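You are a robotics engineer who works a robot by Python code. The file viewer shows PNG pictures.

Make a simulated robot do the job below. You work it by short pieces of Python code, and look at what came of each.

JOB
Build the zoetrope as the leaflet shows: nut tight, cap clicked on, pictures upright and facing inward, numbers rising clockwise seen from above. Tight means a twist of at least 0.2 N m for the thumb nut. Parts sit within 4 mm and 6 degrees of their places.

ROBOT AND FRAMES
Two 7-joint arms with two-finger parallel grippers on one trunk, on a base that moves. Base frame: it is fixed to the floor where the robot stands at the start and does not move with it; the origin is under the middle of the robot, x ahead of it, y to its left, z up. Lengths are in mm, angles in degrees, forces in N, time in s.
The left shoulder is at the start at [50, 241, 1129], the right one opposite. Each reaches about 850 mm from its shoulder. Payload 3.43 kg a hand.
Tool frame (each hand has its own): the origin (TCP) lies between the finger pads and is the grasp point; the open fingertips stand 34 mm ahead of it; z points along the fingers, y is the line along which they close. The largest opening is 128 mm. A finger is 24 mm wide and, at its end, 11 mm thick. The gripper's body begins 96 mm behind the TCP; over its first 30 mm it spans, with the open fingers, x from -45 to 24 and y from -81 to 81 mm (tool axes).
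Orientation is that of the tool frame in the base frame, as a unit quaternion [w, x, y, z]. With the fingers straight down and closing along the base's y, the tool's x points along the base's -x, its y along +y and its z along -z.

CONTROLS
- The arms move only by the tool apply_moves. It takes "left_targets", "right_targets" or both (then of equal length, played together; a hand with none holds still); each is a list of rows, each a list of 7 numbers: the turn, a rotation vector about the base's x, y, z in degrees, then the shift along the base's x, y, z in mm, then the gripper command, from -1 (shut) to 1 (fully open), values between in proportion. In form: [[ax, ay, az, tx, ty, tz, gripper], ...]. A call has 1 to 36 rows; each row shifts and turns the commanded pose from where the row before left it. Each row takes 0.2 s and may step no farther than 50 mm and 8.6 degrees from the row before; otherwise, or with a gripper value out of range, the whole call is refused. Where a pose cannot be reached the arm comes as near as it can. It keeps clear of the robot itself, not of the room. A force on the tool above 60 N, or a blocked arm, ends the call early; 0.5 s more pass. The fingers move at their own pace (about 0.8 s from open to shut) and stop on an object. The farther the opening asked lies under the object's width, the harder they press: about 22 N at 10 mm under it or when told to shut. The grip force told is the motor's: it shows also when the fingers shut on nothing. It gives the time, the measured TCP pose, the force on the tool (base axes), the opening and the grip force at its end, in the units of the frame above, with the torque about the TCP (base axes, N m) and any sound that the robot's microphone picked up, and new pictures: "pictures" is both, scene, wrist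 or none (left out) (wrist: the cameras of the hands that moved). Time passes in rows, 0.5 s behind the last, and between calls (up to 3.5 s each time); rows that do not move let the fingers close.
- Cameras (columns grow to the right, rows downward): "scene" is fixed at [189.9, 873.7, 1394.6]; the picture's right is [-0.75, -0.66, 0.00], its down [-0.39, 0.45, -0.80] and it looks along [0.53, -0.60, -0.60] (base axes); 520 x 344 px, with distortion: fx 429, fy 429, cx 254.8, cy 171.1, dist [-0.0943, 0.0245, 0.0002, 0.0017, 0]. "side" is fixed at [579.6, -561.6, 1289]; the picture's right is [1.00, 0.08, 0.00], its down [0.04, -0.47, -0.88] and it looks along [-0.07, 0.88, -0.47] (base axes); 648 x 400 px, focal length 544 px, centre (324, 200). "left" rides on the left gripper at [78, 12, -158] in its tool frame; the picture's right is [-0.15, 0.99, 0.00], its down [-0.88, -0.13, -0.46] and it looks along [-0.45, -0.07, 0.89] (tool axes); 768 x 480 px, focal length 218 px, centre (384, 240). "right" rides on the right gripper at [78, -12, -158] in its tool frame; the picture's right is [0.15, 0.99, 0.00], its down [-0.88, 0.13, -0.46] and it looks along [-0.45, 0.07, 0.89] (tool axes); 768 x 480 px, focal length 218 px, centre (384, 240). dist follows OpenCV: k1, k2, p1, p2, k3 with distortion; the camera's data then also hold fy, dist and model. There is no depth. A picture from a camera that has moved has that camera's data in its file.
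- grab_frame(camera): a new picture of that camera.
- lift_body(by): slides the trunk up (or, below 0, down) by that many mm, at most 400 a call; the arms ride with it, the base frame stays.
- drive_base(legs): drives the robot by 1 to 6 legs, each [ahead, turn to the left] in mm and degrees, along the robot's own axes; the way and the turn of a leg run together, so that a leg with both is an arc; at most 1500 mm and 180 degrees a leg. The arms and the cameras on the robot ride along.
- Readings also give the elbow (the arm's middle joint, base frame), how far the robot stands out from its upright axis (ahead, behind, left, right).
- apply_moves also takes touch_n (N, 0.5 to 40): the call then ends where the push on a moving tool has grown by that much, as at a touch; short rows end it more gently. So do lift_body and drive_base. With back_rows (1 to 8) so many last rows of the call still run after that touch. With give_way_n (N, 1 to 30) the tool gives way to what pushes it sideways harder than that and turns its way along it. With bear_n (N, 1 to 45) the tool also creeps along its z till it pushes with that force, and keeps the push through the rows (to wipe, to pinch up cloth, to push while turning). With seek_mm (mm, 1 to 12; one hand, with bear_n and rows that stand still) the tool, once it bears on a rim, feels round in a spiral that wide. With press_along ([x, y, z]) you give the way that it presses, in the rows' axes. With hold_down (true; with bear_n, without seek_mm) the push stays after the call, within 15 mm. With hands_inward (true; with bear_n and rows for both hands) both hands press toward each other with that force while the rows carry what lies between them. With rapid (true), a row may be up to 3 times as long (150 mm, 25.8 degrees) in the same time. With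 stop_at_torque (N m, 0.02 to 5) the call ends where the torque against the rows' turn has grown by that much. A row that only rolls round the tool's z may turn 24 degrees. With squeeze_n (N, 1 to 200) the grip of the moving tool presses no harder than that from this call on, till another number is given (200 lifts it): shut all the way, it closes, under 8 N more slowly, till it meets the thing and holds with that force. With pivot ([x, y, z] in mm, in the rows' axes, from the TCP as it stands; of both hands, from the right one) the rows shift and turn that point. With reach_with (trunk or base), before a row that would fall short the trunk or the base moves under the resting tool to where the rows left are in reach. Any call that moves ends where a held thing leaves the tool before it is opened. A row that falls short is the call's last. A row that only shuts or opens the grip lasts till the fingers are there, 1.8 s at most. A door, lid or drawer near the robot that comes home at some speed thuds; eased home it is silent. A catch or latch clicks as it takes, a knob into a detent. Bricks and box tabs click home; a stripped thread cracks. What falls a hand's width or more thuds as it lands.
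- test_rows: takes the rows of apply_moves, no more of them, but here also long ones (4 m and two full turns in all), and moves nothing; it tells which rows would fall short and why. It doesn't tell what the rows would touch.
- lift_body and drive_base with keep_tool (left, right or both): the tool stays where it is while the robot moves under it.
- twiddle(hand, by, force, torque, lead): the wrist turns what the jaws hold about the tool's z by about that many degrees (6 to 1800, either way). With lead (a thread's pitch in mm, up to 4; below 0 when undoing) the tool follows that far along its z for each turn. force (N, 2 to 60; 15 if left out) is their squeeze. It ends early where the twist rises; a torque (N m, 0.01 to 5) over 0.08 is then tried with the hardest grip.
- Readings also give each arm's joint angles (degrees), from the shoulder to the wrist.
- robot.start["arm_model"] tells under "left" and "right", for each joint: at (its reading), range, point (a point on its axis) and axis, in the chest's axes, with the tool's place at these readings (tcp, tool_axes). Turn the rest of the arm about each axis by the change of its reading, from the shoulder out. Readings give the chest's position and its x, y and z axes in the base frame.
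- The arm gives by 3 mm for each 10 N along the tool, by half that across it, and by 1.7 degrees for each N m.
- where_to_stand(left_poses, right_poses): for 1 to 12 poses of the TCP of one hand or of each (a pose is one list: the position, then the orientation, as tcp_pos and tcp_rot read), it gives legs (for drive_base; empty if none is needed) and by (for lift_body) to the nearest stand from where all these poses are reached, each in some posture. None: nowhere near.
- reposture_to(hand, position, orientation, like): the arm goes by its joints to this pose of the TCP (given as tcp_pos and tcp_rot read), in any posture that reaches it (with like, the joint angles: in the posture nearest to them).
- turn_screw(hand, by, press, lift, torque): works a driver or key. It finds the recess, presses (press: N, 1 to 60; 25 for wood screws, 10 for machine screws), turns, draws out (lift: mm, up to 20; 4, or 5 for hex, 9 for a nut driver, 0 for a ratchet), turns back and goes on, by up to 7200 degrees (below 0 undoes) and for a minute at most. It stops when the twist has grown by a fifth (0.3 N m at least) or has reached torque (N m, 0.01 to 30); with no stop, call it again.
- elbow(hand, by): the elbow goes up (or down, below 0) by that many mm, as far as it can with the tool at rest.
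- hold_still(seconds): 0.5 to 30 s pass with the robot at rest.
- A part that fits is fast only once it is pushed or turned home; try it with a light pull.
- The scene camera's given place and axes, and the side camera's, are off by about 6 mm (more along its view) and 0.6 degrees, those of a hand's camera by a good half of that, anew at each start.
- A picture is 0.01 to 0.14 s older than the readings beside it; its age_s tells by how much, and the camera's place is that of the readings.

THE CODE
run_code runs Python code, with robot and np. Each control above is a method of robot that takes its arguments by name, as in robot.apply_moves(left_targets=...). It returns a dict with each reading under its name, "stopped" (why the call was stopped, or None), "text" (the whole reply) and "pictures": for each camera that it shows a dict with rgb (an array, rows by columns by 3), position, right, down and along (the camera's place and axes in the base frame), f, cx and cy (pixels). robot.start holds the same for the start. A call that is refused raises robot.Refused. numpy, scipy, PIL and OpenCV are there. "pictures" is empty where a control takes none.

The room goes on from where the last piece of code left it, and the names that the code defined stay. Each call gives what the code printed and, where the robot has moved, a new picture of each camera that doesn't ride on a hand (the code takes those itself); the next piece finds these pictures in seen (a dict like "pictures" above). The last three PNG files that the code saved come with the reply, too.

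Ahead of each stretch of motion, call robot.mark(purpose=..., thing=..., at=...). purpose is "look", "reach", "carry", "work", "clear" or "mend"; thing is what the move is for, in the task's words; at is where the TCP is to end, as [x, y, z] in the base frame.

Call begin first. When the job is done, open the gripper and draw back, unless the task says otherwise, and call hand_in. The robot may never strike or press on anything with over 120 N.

Request:
begin()

```text
The code runs in /workdir/runs/start0.
time: 0.0
left_tcp_pos: [360.9, 436.4, 1004.9]
left_tcp_rot: [0.0, 0.0, 1.0, 0.0]
left_wrist_force: [-0.4, 0.4, -0.5]
left_wrist_torque: [-0.02, 0.0, -0.03]
left_opening: 128.1
left_grip_force: 0.1
left_joint angles: [-3.1, 109.3, 10.7, 109.7, 110.6, -90.2, 22.1]
left_elbow: [69.4, 532.5, 1234.7]
right_tcp_pos: [438.6, -43.7, 1013.4]
right_tcp_rot: [0.0, 0.0, 1.0, 0.0]
right_wrist_force: [0.2, 0.0, 1.1]
right_wrist_torque: [0.03, -0.02, 0.0]
right_opening: 128.1
right_grip_force: 0.1
right_joint angles: [102.8, 19.1, -84.4, 92.2, -77.4, 99.1, -105.3]
right_elbow: [339.8, -325.5, 1198.9]
trunk travel left (down, up): [-300.0, 101.0]
robot x, y, heading: [0.9, -1.5, -0.1]
stands out: [483.0, 280.0, 601.0, 382.0]
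chest position: [-0.6, -0.1, 1129.1]
chest axes: [[1.0, 0.0, 0.0], [0.0, 1.0, 0.0], [0.0, 0.0, 1.0]]
at 0 s; pictures: scene, side
```

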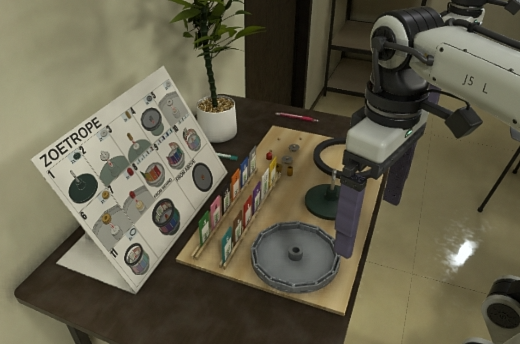

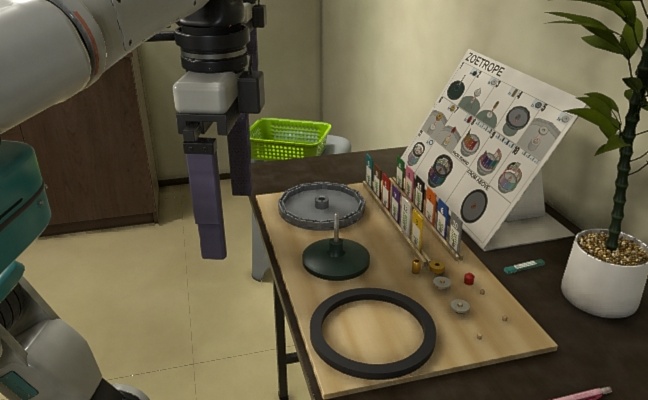

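```python
import numpy as np, cv2
from PIL import Image
print(robot.start.keys())
print(robot.start['arm_model'])
P={}
for c in ['scene','side','left','right']:
    r=robot.grab_frame(camera=c)
    P[c]=r['pictures'][c]
    print(c,{k:v for k,v in P[c].items() if k!='rgb'})
    Image.fromarray(P[c]['rgb']).save(f's0_{c}.png')
def up(p,box,s,name):
    im=Image.fromarray(p['rgb']).crop(box); im=im.resize((im.width*s,im.height*s),Image.LANCZOS); im.save(name)
up(P['scene'],(20,50,240,310),5,'z.png')
```

```text
dict_keys(['stopped', 'text', 'time', 'left_tcp_pos', 'left_tcp_rot', 'left_wrist_force', 'left_wrist_torque', 'left_opening', 'left_grip_force', 'left_joint angles', 'left_elbow', 'right_tcp_pos', 'right_tcp_rot', 'right_wrist_force', 'right_wrist_torque', 'right_opening', 'right_grip_force', 'right_joint angles', 'right_elbow', 'trunk travel left (down, up)', 'robot x, y, heading', 'stands out', 'chest position', 'chest axes', 'pictures', 'arm_model'])
{'left': {'at': [-3.09, 109.3, 10.69, 109.74, 110.6, -90.18, 22.12], 'range': [[-66.0, 170.0], [-23.0, 147.0], [-147.0, 147.0], [2.0, 144.0], [-164.0, 164.0], [-115.0, 115.0], [-172.0, 172.0]], 'point': [[50.0, 176.7, 0.0], [50.0, 241.1, 0.0], [51.7, 328.9, 30.7], [75.3, 532.5, 104.7], [171.3, 513.7, 112.1], [360.3, 436.9, 112.7], [360.3, 436.9, 57.7]], 'axis': [[0.0, -1.0, 0.0], [0.9985, 0.0, -0.0539], [-0.0178, -0.9438, -0.33], [0.1352, 0.3247, -0.9361], [-0.9264, 0.3765, -0.0032], [-0.3765, -0.9264, 0.0], [0.0, 0.0, 1.0]], 'slides': [False, False, False, False, False, False, False], 'tcp': [360.3, 436.9, -123.3], 'tool_axes': [[-1.0, 0.0, 0.0], [0.0, 1.0, 0.0], [0.0, 0.0, -1.0]]}, 'right': {'at': [102.79, 19.1, -84.4, 92.21, -77.39, 99.14, -105.26], 'range': [[-66.0, 170.0], [-23.0, 147.0], [-147.0, 147.0], [2.0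, 144.0], [-164.0, 164.0], [-115.0, 115.0], [-172.0, 172.0]], 'point': [[50.0, -176.8, 0.0], [50.0, -241.2, 0.0], [135.7, -271.6, 19.5], [341.6, -323.8, 68.2], [385.2, -238.1, 87.8], [438.3, -43.9, 120.2], [438.3, -43.9, 65.2]], 'axis': [[0.0, -1.0, 0.0], [0.2213, 0.0, -0.9752], [0.9215, -0.3272, 0.2092], [-0.2514, -0.0922, 0.9635], [0.2601, 0.9524, 0.159], [-0.9647, 0.2635, 0.0001], [-0.0001, 0.0001, -1.0]], 'slides': [False, False, False, False, False, False, False], 'tcp': [438.3, -43.8, -115.8], 'tool_axes': [[-1.0, 0.0002, 0.0001], [0.0002, 1.0, 0.0001], [-0.0001, 0.0001, -1.0]]}}
scene {'position': array([ 189.9,  873.7, 1394.6]), 'right': array([-0.7544, -0.6564,  0.    ]), 'down': array([-0.3928,  0.4514, -0.8012]), 'along': array([ 0.5259, -0.6045, -0.5984]), 'f': 429.0, 'cx': 254.8, 'cy': 171.1, 'fy': 429.0, 'dist': array([-0.0943,  0.0245,  0.0002,  0.0017,  0.    ]), 'model': 'radial', 'age_s': 0.043}
side {'position': array([ 579.6, -561.6, 1289. ]), 'right': array([0.9972, 0.0753, 0.    ]), 'down': array([ 0.0353, -0.4674, -0.8834]), 'along': array([-0.0665,  0.8809, -0.4687]), 'f': 544.4, 'cx': 324.0, 'cy': 200.0, 'age_s': 0.017}
left {'position': array([ 282.4,  448. , 1163.7]), 'right': array([ 0.1463,  0.9892, -0.0012]), 'down': array([ 0.8804, -0.1297,  0.456 ]), 'along': array([ 0.4509, -0.0678, -0.8899]), 'f': 217.9, 'cx': 384.0, 'cy': 240.0, 'age_s': 0.033}
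right {'position': array([ 360. ,  -54.7, 1171.7]), 'right': array([-0.1452,  0.9895, -0.001 ]), 'down': array([0.8801, 0.1296, 0.4567]), 'along': array([ 0.452 ,  0.0654, -0.8897]), 'f': 217.9, 'cx': 384.0, 'cy': 240.0, 'age_s': 0.017}
at 0 s; pictures: s0_left.png, s0_right.png, z.png
```

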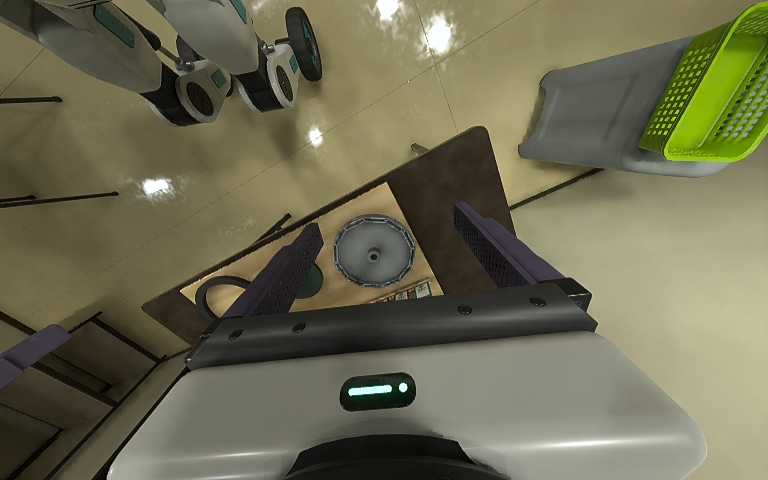

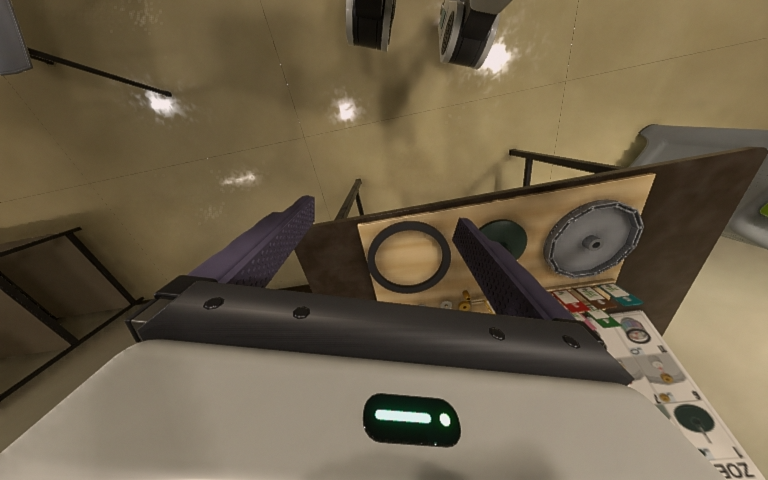

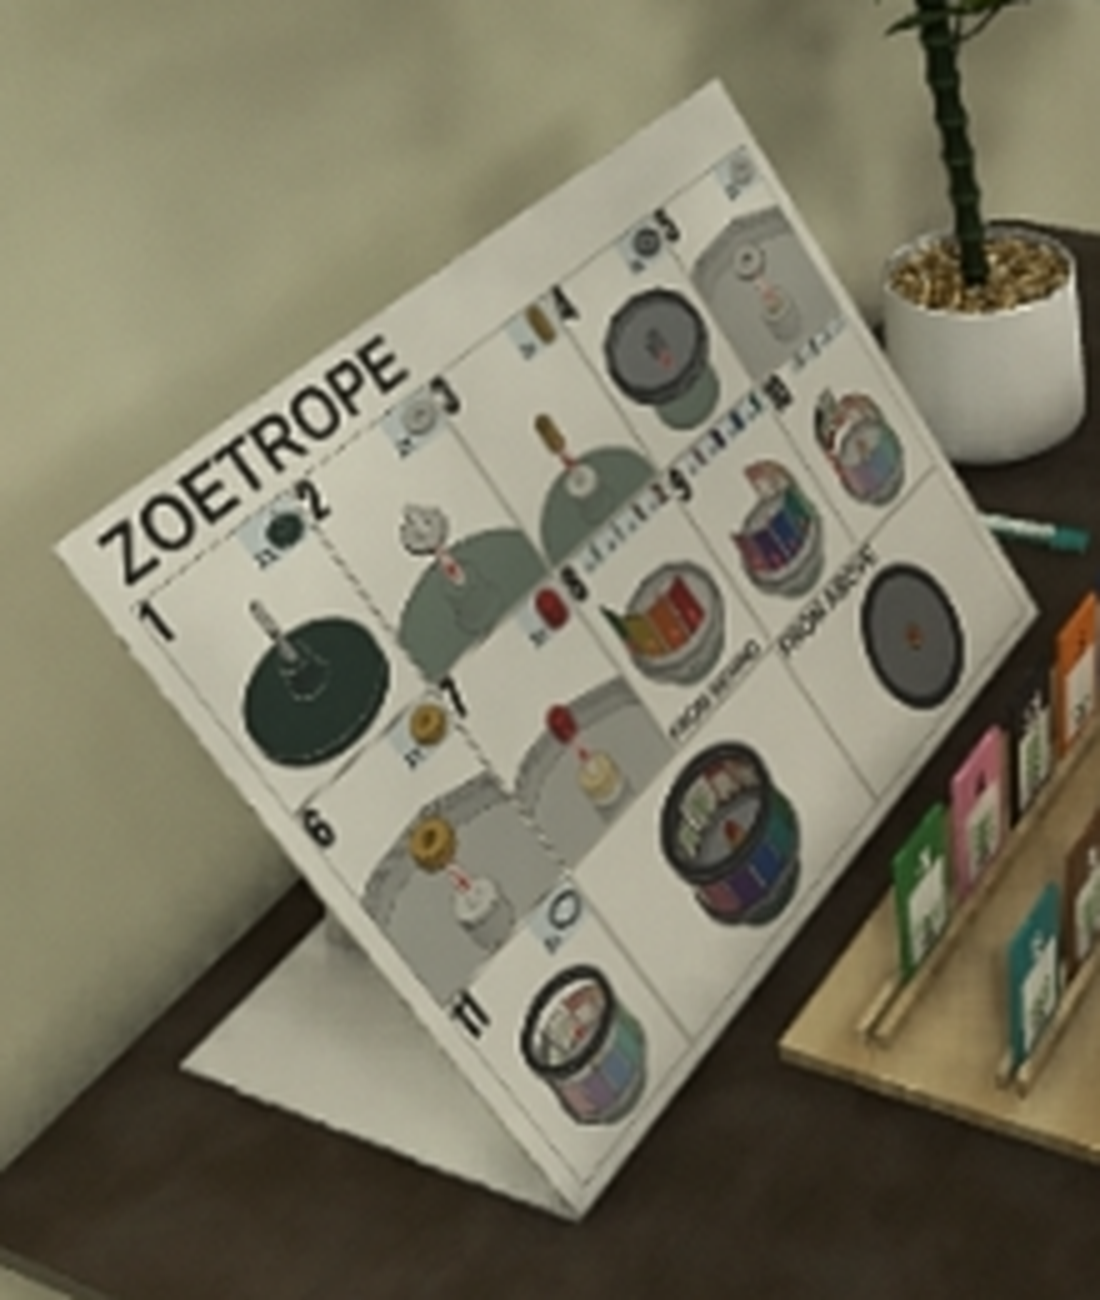

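```python
def avg(c,n=8):
    a=[];
    for i in range(n):
        p=robot.grab_frame(camera=c)['pictures'][c]; a.append(p['rgb'].astype(float))
    p=dict(p); p['rgb']=np.clip(np.mean(a,0),0,255).astype(np.uint8); p['std']=np.std(a,0).mean(); return p
S0=avg('scene'); D0=avg('side'); L0=avg('left',4); R0=avg('right',4)
print(S0['std'],D0['std'])
def up(p,box,s,name,gamma=1.0):
    a=p['rgb'] if isinstance(p,dict) else p
    if gamma!=1: a=(255*(a/255.)**gamma).astype(np.uint8)
    im=Image.fromarray(a).crop(box); im=im.resize((int(im.width*s),int(im.height*s)),Image.BICUBIC); im.save(name)
up(D0,(390,40,590,260),6,'a.png')
up(D0,(250,140,570,400),4,'b.png')
up(S0,(170,115,400,320),6,'c.png')
```

```text
0.694386737119431 0.6943086871596286
at 0 s; pictures: a.png, b.png, c.png
```

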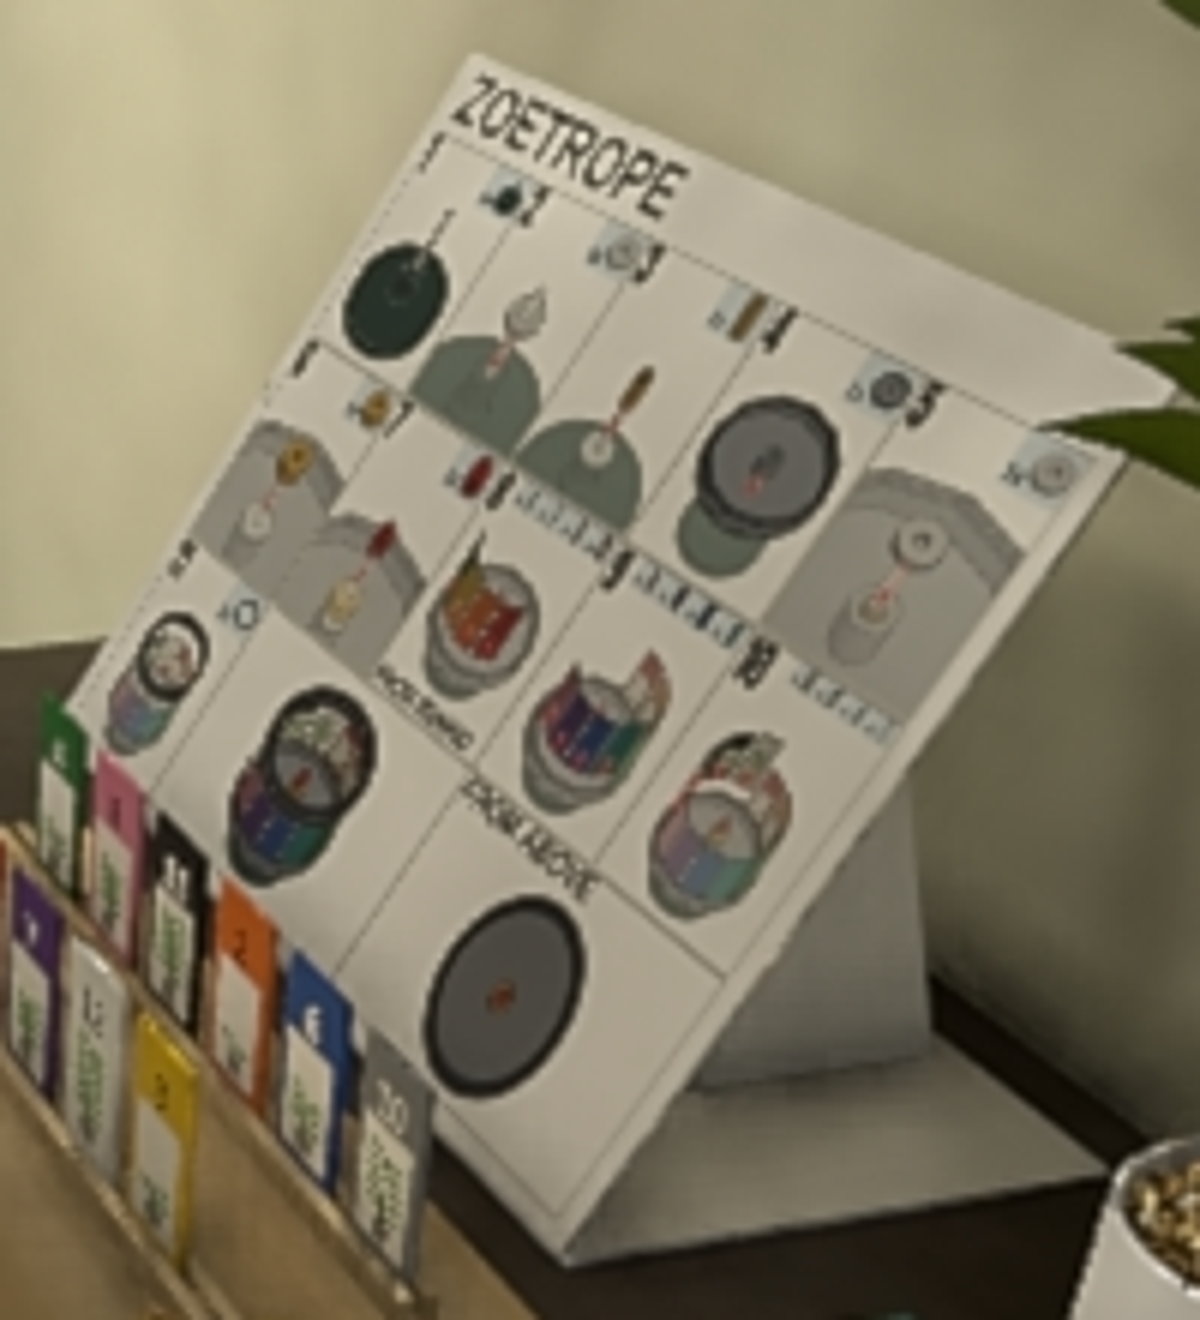

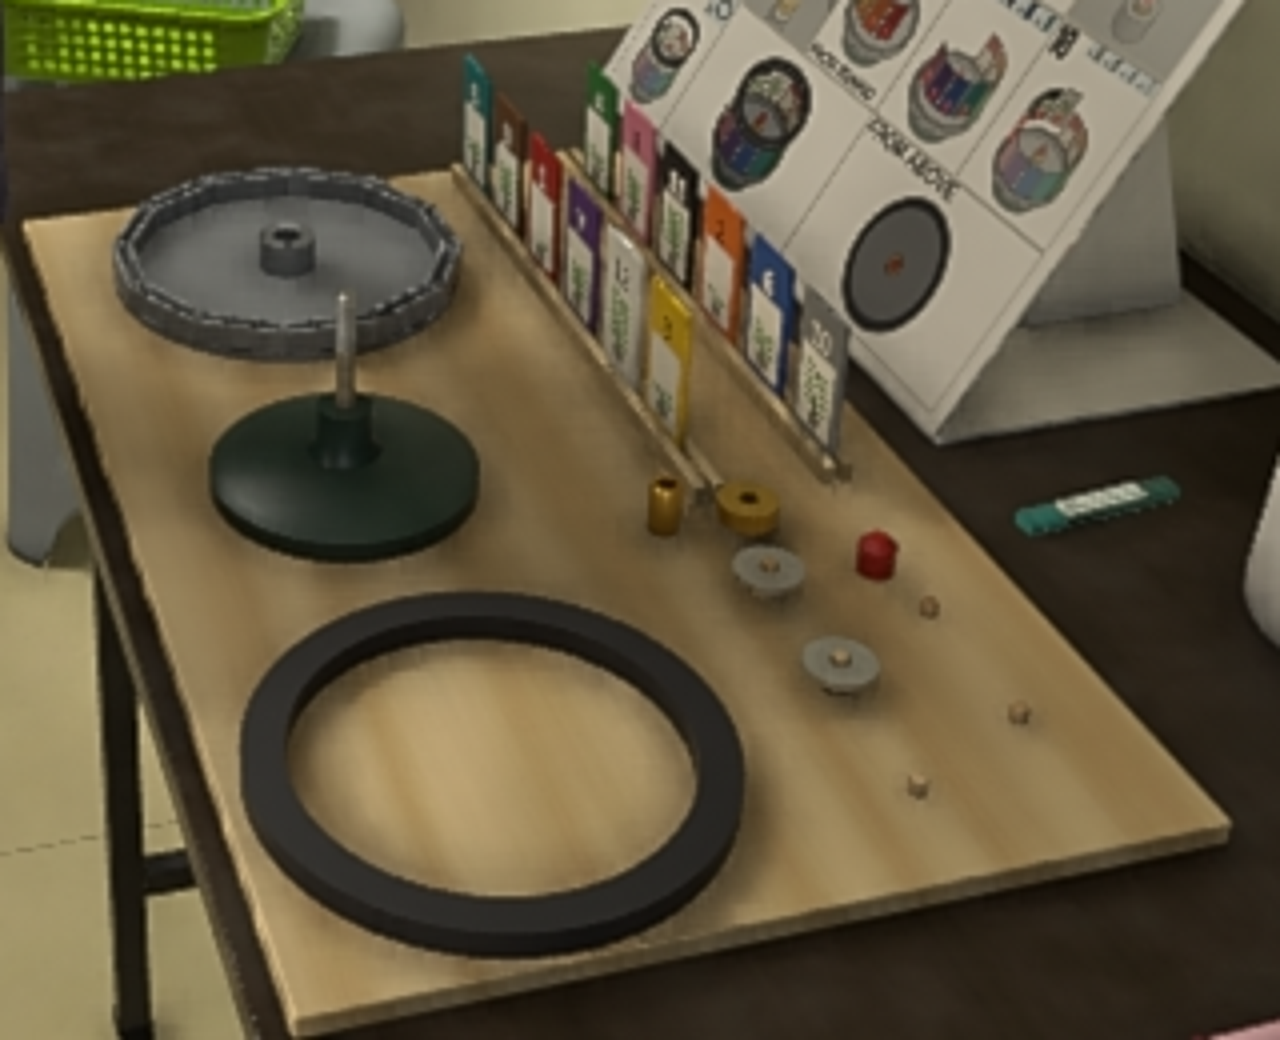

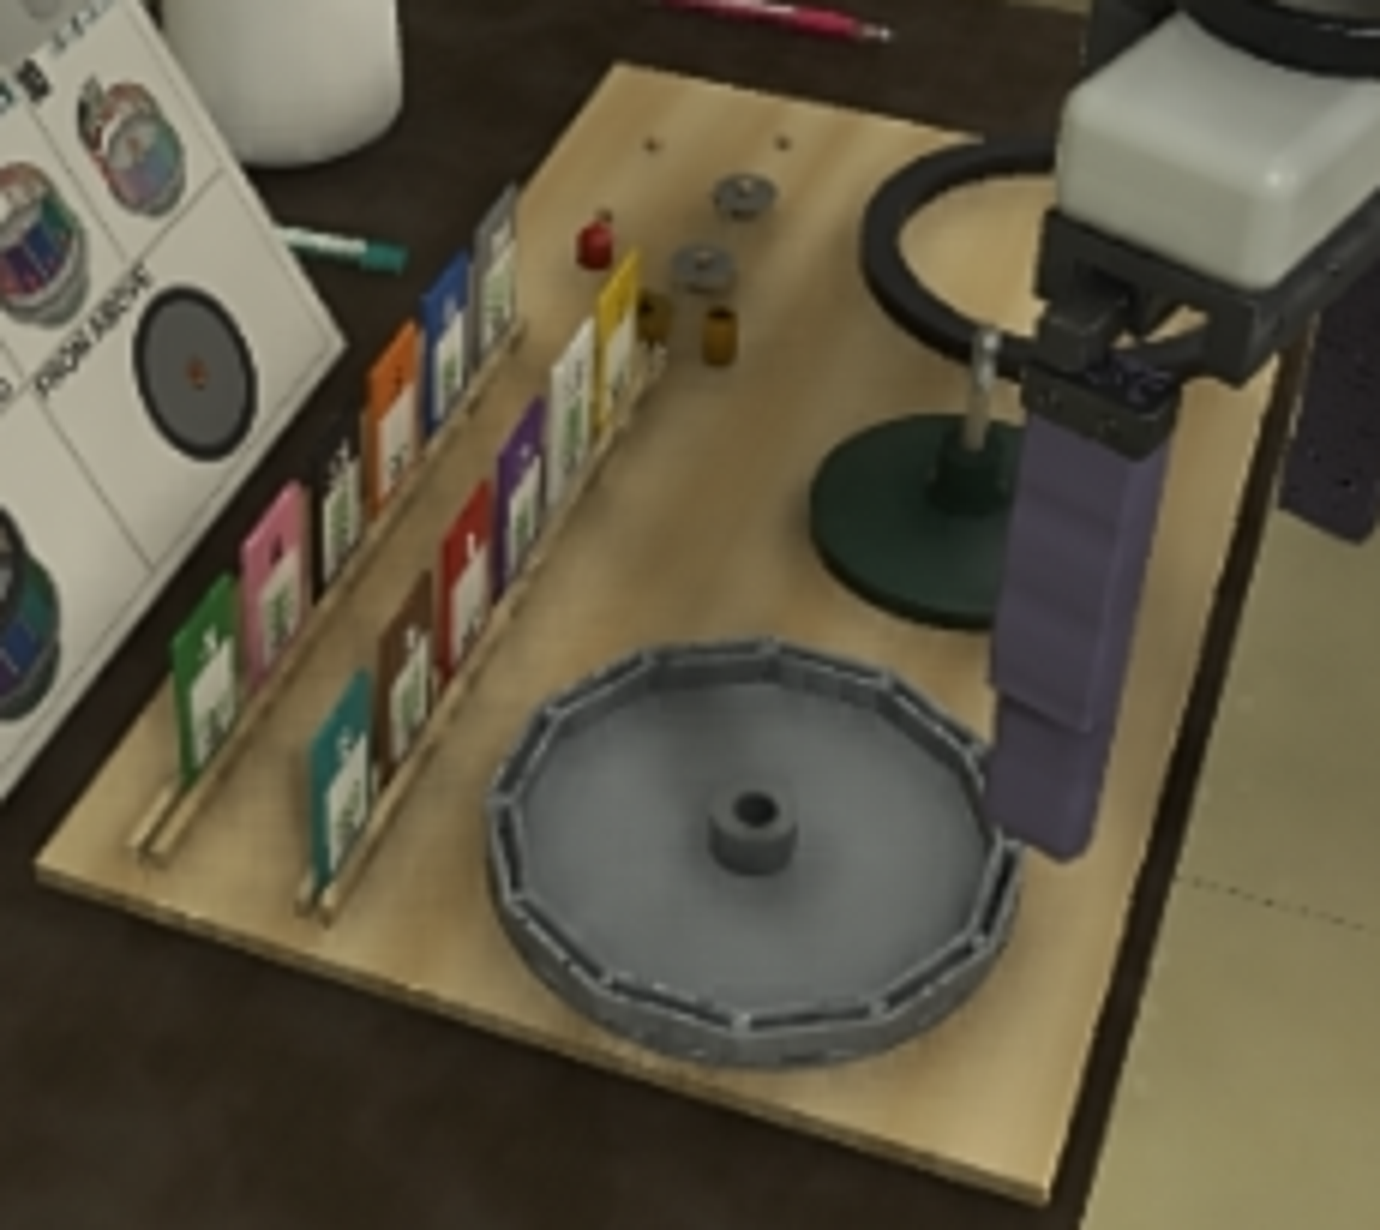

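```python
from scipy.spatial.transform import Rotation as Rot
from scipy.optimize import least_squares
def camR(p): 
    M=np.array([p['right'],p['down'],p['along']],float)
    u,s,vt=np.linalg.svd(M); return u@vt
def proj(p,X):
    X=np.atleast_2d(np.array(X,float)); c=(X-p['position'])@camR(p).T
    x=c[:,0]/c[:,2]; y=c[:,1]/c[:,2]
    if 'dist' in p and p['dist'] is not None:
        k1,k2,p1,p2,k3=p['dist']; r2=x*x+y*y; rad=1+k1*r2+k2*r2*r2+k3*r2**3
        x,y=x*rad+2*p1*x*y+p2*(r2+2*x*x), y*rad+p1*(r2+2*y*y)+2*p2*x*y
    return np.c_[p['f']*x+p['cx'],p.get('fy',p['f'])*y+p['cy']]
def ray(p,uv):
    x=(uv[0]-p['cx'])/p['f']; y=(uv[1]-p['cy'])/p.get('fy',p['f'])
    if 'dist' in p and p['dist'] is not None:
        x,y=cv2.undistortPoints(np.array([[[x,y]]]),np.eye(3),np.array(p['dist']))[0,0]
    d=camR(p).T@np.array([x,y,1.]); return d/np.linalg.norm(d)
def onz(p,uv,z):
    d=ray(p,uv); return p['position']+d*(z-p['position'][2])/d[2]
def tri(obs):
    A=np.zeros((3,3));b=np.zeros(3)
    for p,uv in obs:
        d=ray(p,uv);M=np.eye(3)-np.outer(d,d);A+=M;b+=M@p['position']
    X=np.linalg.solve(A,b); return X,[np.round(proj(p,X)[0]-uv,1) for p,uv in obs]
np.set_printoptions(precision=2,suppress=True,linewidth=160)
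sd=lambda u,v:(250+u/4,140+v/4)
sc=lambda u,v:(170+u/6,115+v/6)
pts={'board FL(near robot,left)':(sd(24,220),sc(1045,1192)),
'board far left':(None,sc(37,862)),
'board far right':(sd(1229,824),sc(617,64)),
'spindle top':(sd(345,294),sc(988,338)),
'hub top':(sd(287,234),sc(755,808)),
'sleeve top':(sd(666,484),sc(720,316)),
'washer1':(sd(769,567),sc(703,264)),
'washer2':(sd(840,659),sc(744,190)),
'cap top':(sd(877,541),sc(595,232)),
'peg a':(sd(1019,710),sc(651,143)),
'peg b':(sd(918,783),sc(783,141)),
'yellow top R':(sd(690,312),sc(637,250)),
'teal top L':(sd(468,53),sc(312,738)),
'grey top R':(sd(848,322),sc(516,184)),
'green top L':(sd(590,62),sc(174,637)),
}
for k,(a,b) in pts.items():
    if a is None: continue
    print(k,*tri([(D0,a),(S0,b)]))
up(L0,(180,160,480,340),5,'a.png'); up(R0,(340,150,768,480),3.5,'b.png')
```

```text
board FL(near robot,left) [360.61 442.47 761.02] [array([ 0.2, -0. ]), array([0.2, 0.1])]
board far right [856.39  29.8  758.1 ] [array([-1. ,  0.6]), array([-0.4, -0.4])]
spindle top [540.18 214.38 851.45] [array([-0.6,  0.2]), array([-0.4, -0.2])]
hub top [502.73 394.58 783.35] [array([-0.1,  0. ]), array([-0.1, -0.1])]
sleeve top [674.19 188.67 782.23] [array([-0.5,  0.2]), array([-0.3, -0.2])]
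washer1 [712.17 150.36 770.41] [array([-0.8,  0.4]), array([-0.4, -0.4])]
washer2 [732.16  94.39 770.9 ] [array([-0.6,  0.3]), array([-0.3, -0.3])]
cap top [757.09 166.5  774.25] [array([-0.3,  0.2]), array([-0.2, -0.2])]
peg a [795.52  80.15 762.34] [array([-0.9,  0.5]), array([-0.4, -0.4])]
peg b [751.7   38.39 761.86] [array([-1.1,  0.6]), array([-0.5, -0.4])]
yellow top R [682.41 235.54 836.29] [array([-1. ,  0.6]), array([-0.6, -0.6])]
teal top L [590.65 502.23 838.46] [array([ 0.2, -0.1]), array([0.2, 0.2])]
grey top R [746.76 231.4  836.55] [array([-1. ,  0.7]), array([-0.6, -0.6])]
green top L [654.68 498.63 837.13] [array([ 0.3, -0.2]), array([0.3, 0.3])]
at 0 s; pictures: a.png, b.png
```

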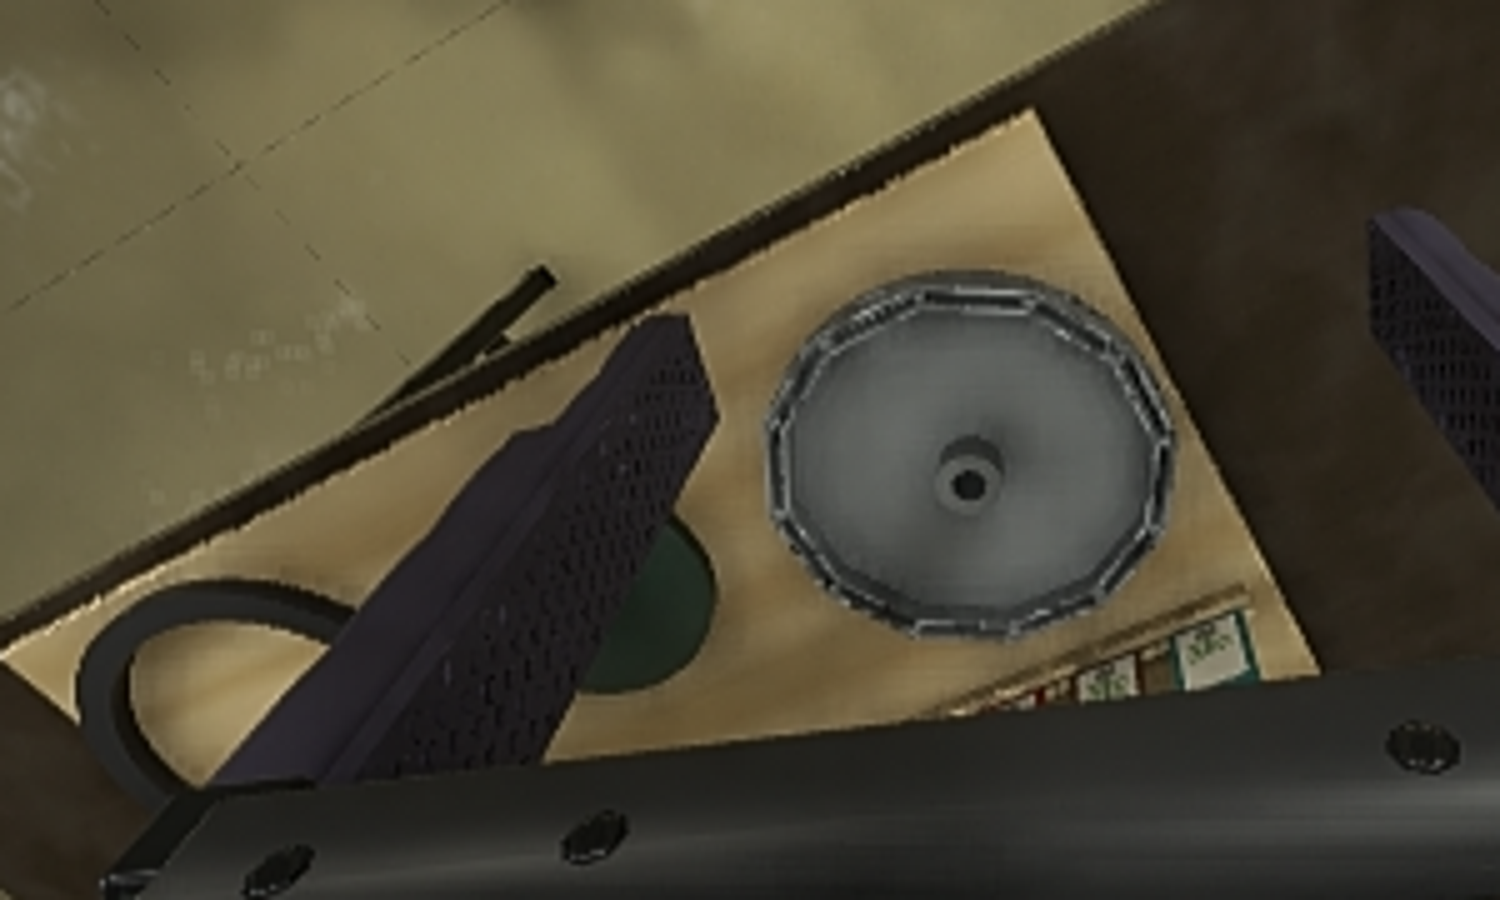

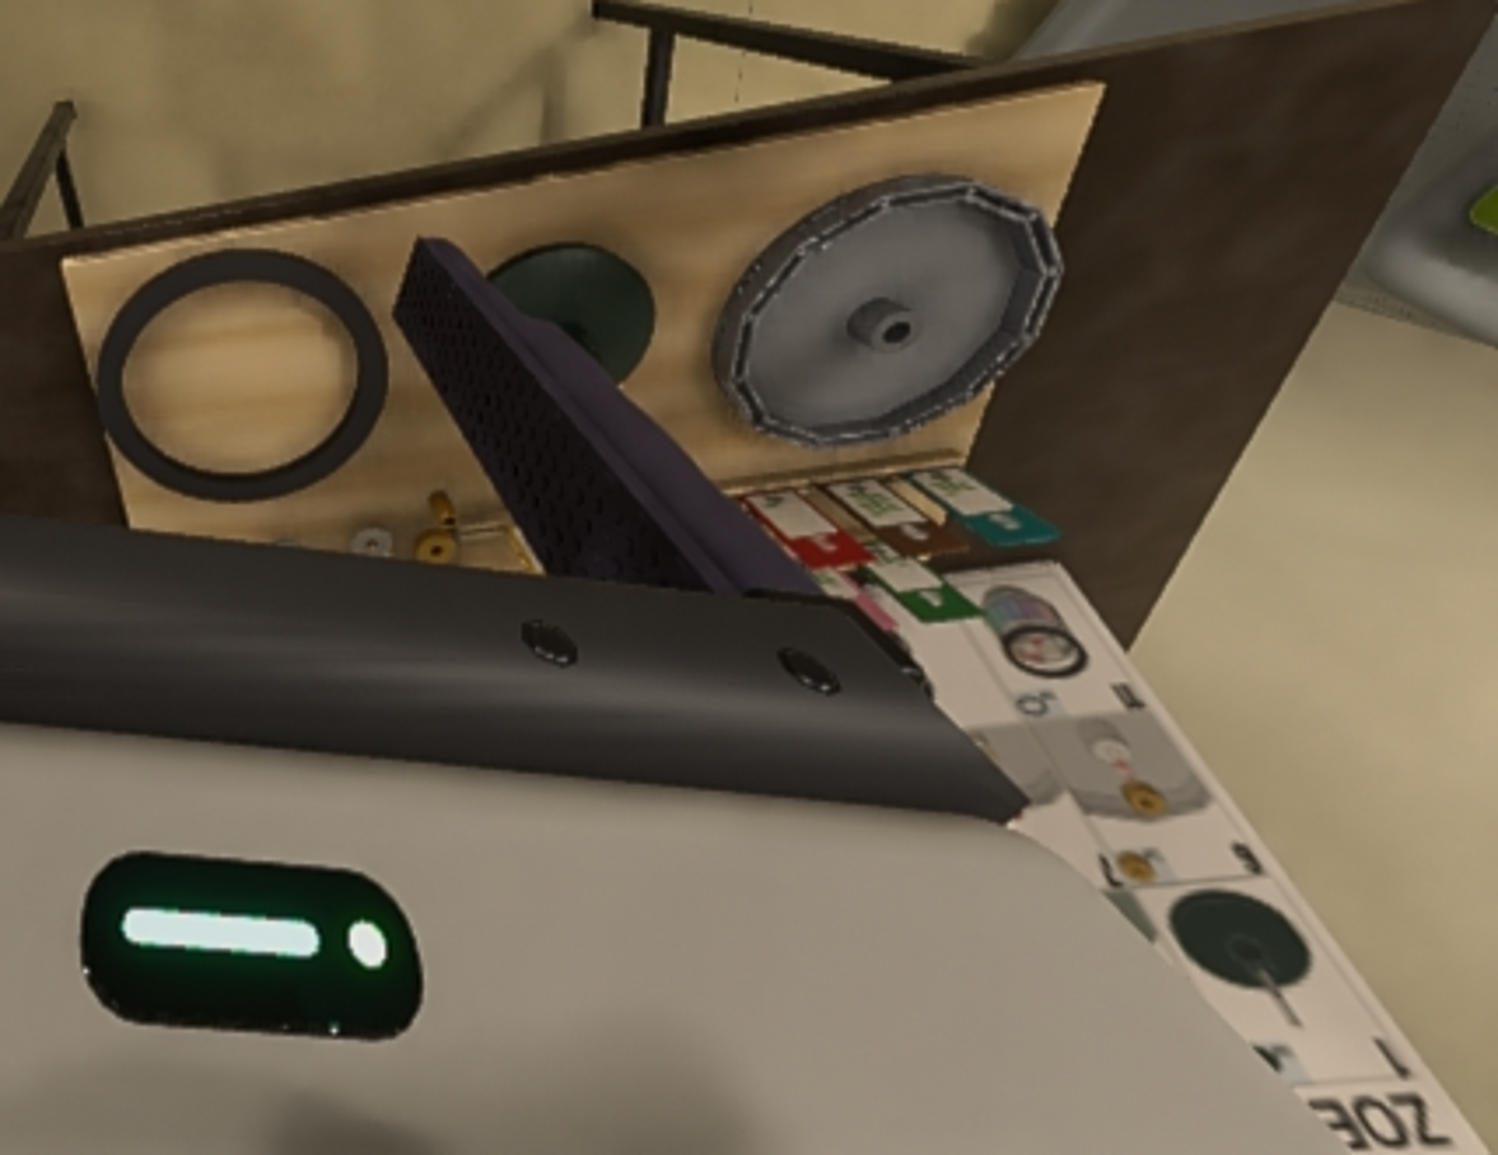

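```python
def rect(p,quad,W=1500,H=1060):
    M=cv2.getPerspectiveTransform(np.float32([[0,0],[W,0],[W,H],[0,H]]),np.float32(quad))
    return cv2.warpPerspective(p['rgb'],M,(W,H),flags=cv2.INTER_CUBIC|cv2.WARP_INVERSE_MAP)
qs=[(20+u/5-.5,50+v/5-.5) for u,v in [(52,545),(718,78),(1040,610),(580,1220)]]
Image.fromarray(rect(S0,qs)).save('a.png')
TH=np.radians(19.0); U=np.array([np.cos(TH),np.sin(TH),0]); V=np.array([-np.sin(TH),np.cos(TH),0]); Z=np.array([0,0,1.])
O=np.array([540.2,214.4,0])
def B(u,v,z): return O+u*U+v*V+z*Z
def toB(X): d=np.array(X)-O; return np.array([d@U,d@V,d[2]])
R_down=Rot.from_quat([0,1,0,0])
def Ryaw(a): return Rot.from_euler('z',a,degrees=True)*R_down
def q_of(R): q=R.as_quat(); return [q[3],q[0],q[1],q[2]]
def R_of(q): return Rot.from_quat([q[1],q[2],q[3],q[0]])
lp=[list(B(201,-30,850))+q_of(Ryaw(19-90)),list(B(201,210,850))+q_of(Ryaw(19-90)),list(B(23,183,800))+q_of(Ryaw(19)),list(B(-85,0,960))+q_of(Ryaw(19+90)),list(B(85,0,960))+q_of(Ryaw(19-90))]
rp=[list(B(190,-116,795))+q_of(Ryaw(19)),list(B(0,0,900))+q_of(Ryaw(19)),list(B(142,-176,795))+q_of(Ryaw(19))]
print(robot.where_to_stand(left_poses=lp,right_poses=rp))
for uv in [(303,10),(318,78),(280,110),(200,125)]:
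    print('L',uv,onz(L0,uv,0),onz(L0,uv,100))
for uv in [(370,50),(470,68)]:
    print('R',uv,onz(R0,uv,0),onz(R0,uv,100))
for uv in [(485,127),(142,303)]: print('table',toB(onz(L0,uv,750)))
for uv in [(768,150),(300,232)]: print('table',toB(onz(R0,uv,750)))
for uv in [(523,185),(343,215)]: print('leg',toB(onz(R0,uv,0)))
up(L0,(0,0,384,200),4,'b.png'); up(D0,(0,100,324,400),4,'c.png')
```

```text
{'stopped': None, 'text': 'legs: [[0.0, 33.7], [270.4, 0.0], [0.0, -33.7]]\nby: -100.0', 'legs': [[0.0, 33.7], [270.4, 0.0], [0.0, -33.7]], 'by': -100.0, 'pictures': {}}
L (303, 10) [-169.89  194.5     0.  ] [-131.02  216.28  100.  ]
L (318, 78) [ 47.54 191.32   0.  ] [ 67.72 213.38 100.  ]
L (280, 110) [137.94 -15.46   0.  ] [150.35  24.37 100.  ]
L (200, 125) [ 140.96 -411.86    0.  ] [ 153.12 -337.97  100.  ]
R (370, 50) [  81.47 -155.85    0.  ] [ 105.24 -147.22  100.  ]
R (470, 68) [ 78.86 276.61   0.  ] [102.86 248.34 100.  ]
table [-91.39 456.33 750.  ]
table [-101.31 -414.11  750.  ]
table [-96.63 473.59 750.  ]
table [ -97.28 -409.01  750.  ]
leg [145.03 483.57   0.  ]
leg [ 132.09 -508.54    0.  ]
at 0 s; pictures: scene, side, a.png, b.png, c.png
```

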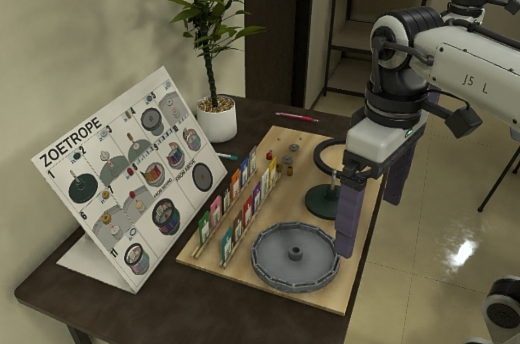

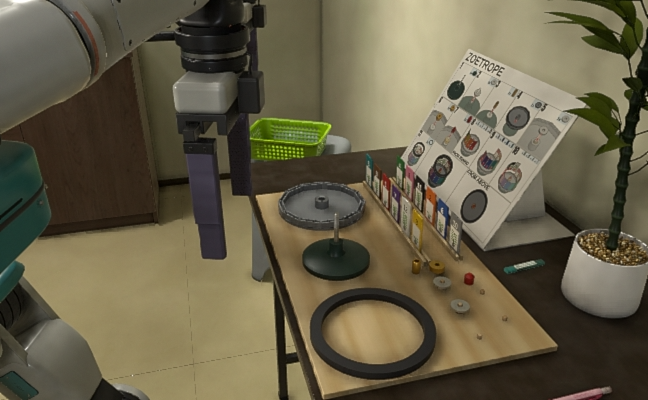

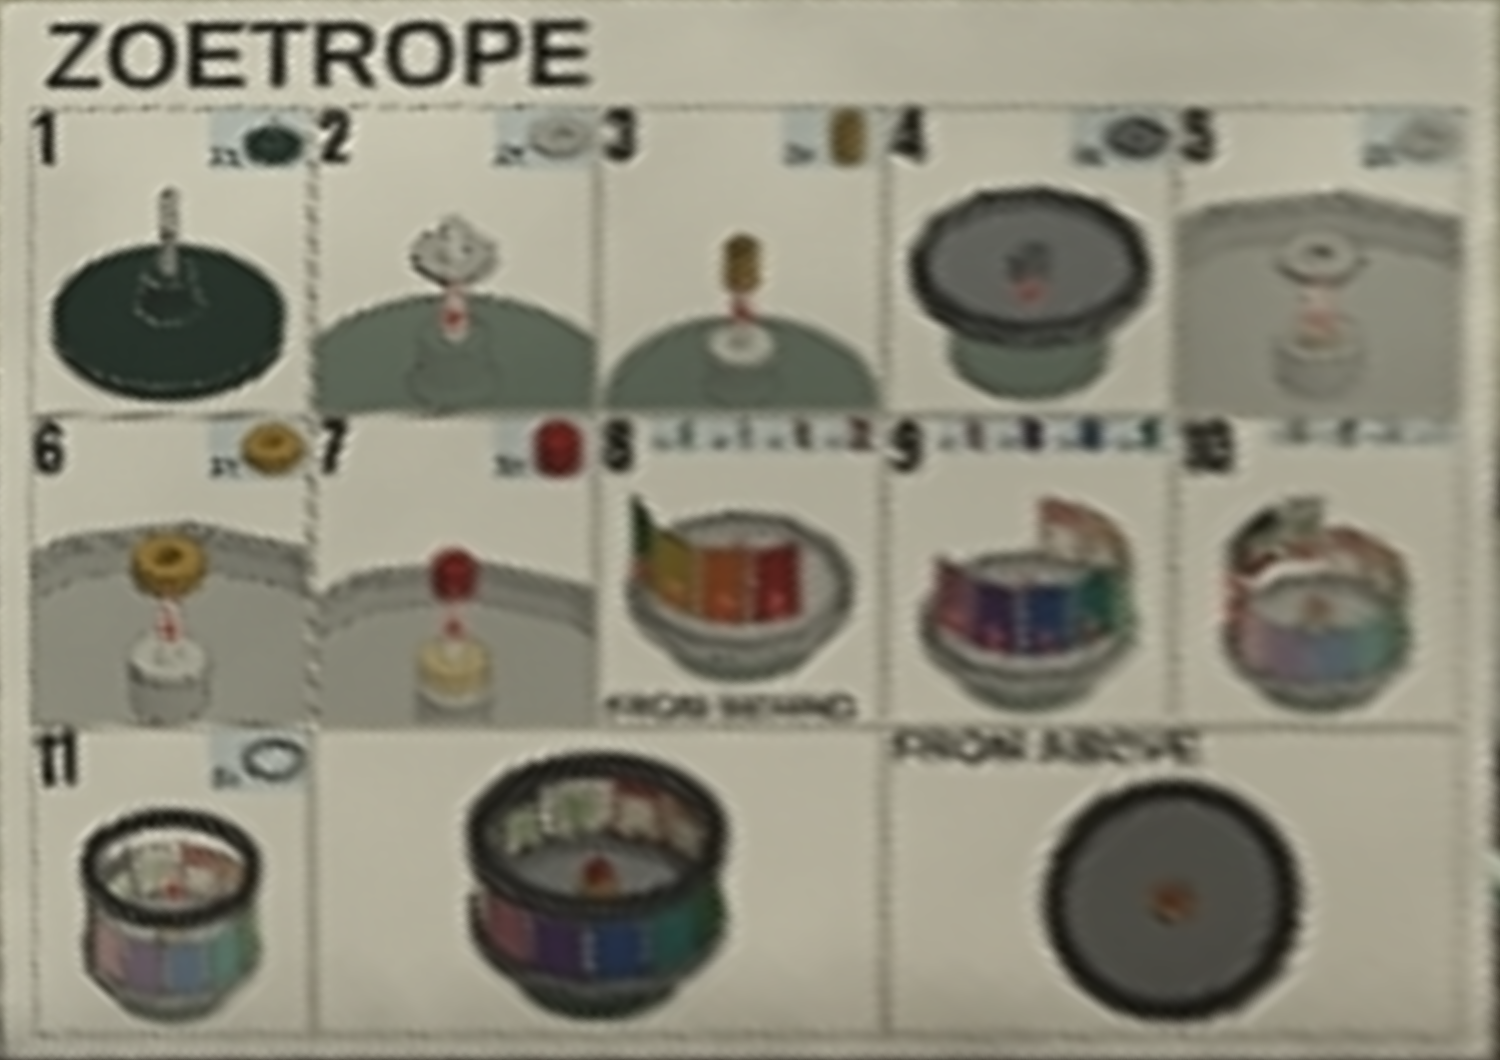

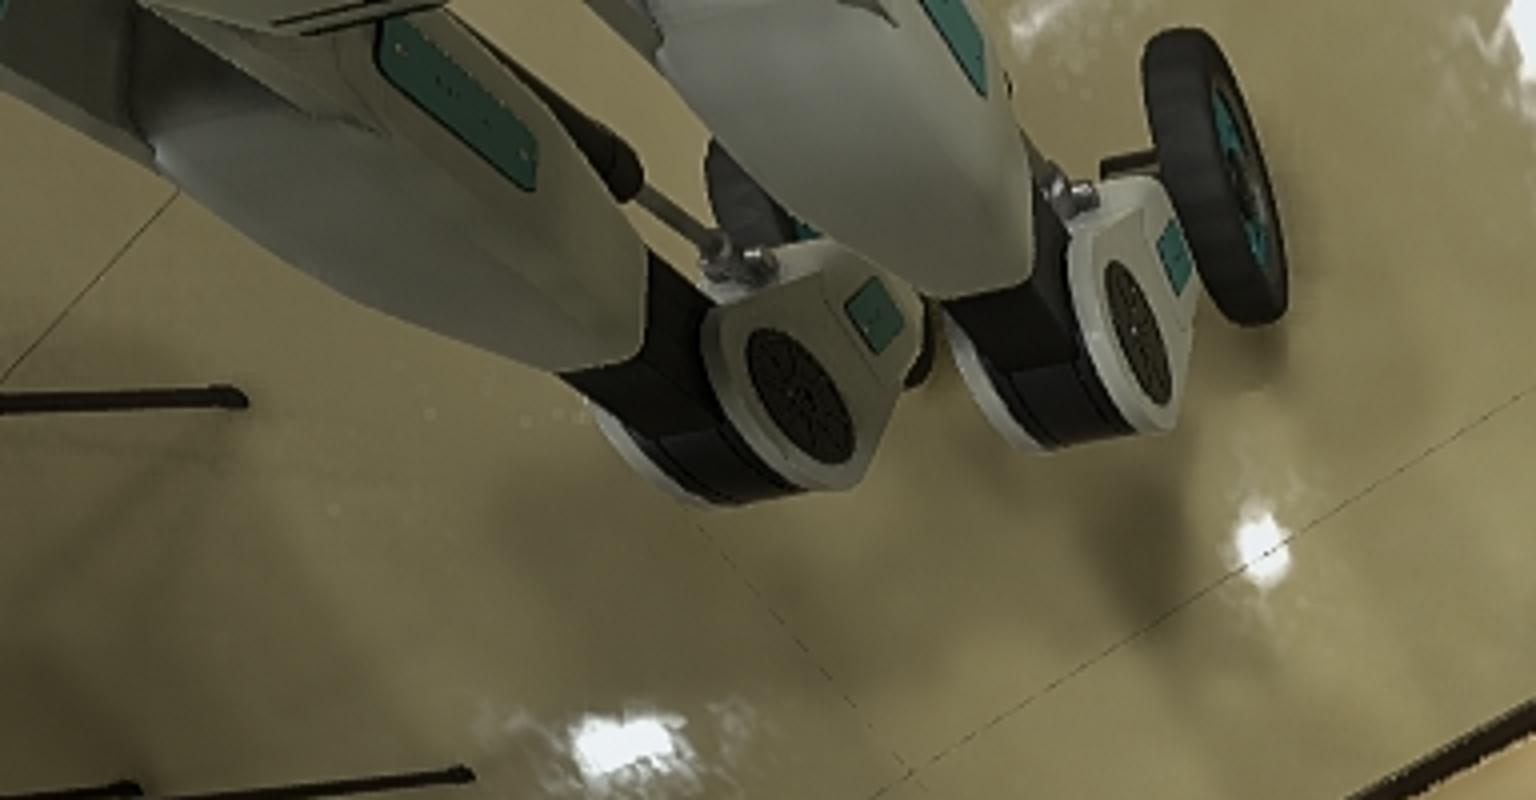

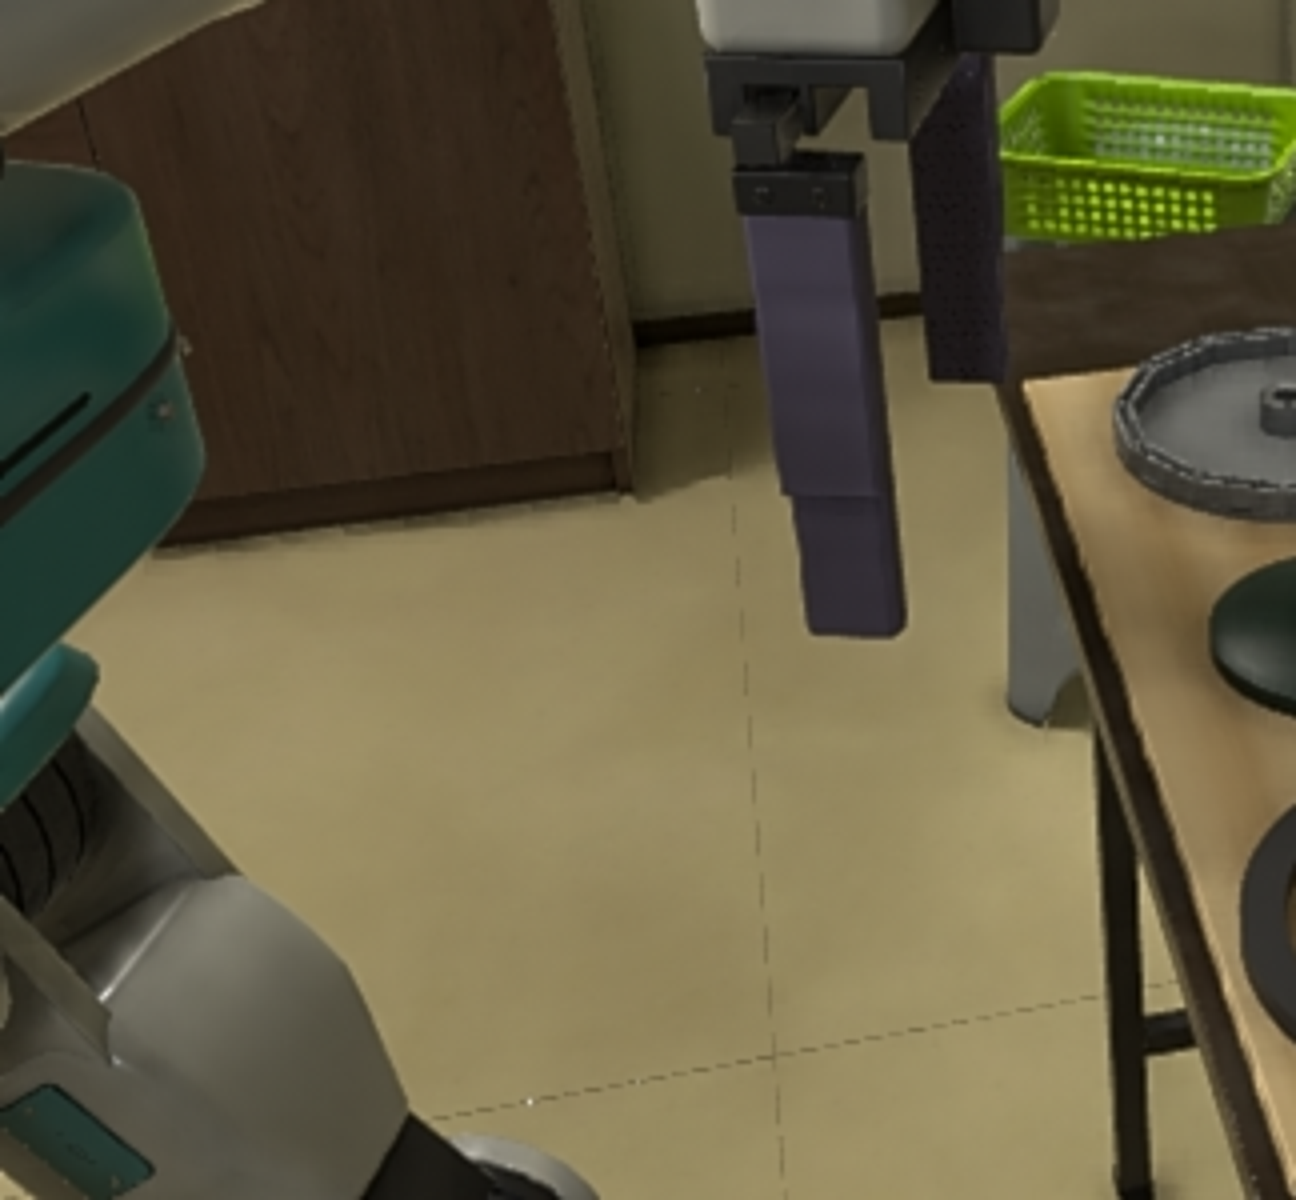

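```python
robot.mark(purpose="reach",thing="washer (stand square to the zoetrope parts)",at=[644,135,1013])
r=robot.drive_base(legs=[[216,19]])
print(r['text'])
L1=avg('left',4); R1=avg('right',4)
Image.fromarray(L1['rgb']).save('a.png'); up(R1,(200,100,600,350),4,'b.png')
```

```text
time: 1.9
left_tcp_pos: [404.9, 567.2, 1005.5]
left_tcp_rot: [0.0, -0.168, 0.986, 0.0]
left_wrist_force: [-0.3, -0.6, 0.6]
left_wrist_torque: [-0.03, -0.01, -0.05]
left_opening: 128.1
left_grip_force: 0.0
left_joint angles: [-3.0, 109.2, 10.6, 109.7, 110.5, -90.2, 22.1]
left_elbow: [104.3, 561.7, 1235.5]
right_tcp_pos: [638.0, 138.2, 1013.1]
right_tcp_rot: [0.0, -0.168, 0.986, -0.001]
right_wrist_force: [0.5, -0.1, 0.3]
right_wrist_torque: [-0.04, 0.0, 0.0]
right_opening: 128.1
right_grip_force: 0.1
right_joint angles: [102.8, 19.1, -84.4, 92.3, -77.4, 99.1, -105.2]
right_elbow: [638.0, -157.5, 1194.6]
trunk travel left (down, up): [-300.0, 101.0]
robot x, y, heading: [207.0, 31.0, 19.4]
stands out: [483.0, 280.0, 601.0, 382.0]
chest position: [208.5, 35.1, 1127.4]
chest axes: [[0.9438, 0.3307, -0.0004], [-0.3307, 0.9438, -0.0002], [0.0003, 0.0003, 1.0]]
at 2 s; pictures: scene, side, a.png, b.png
```

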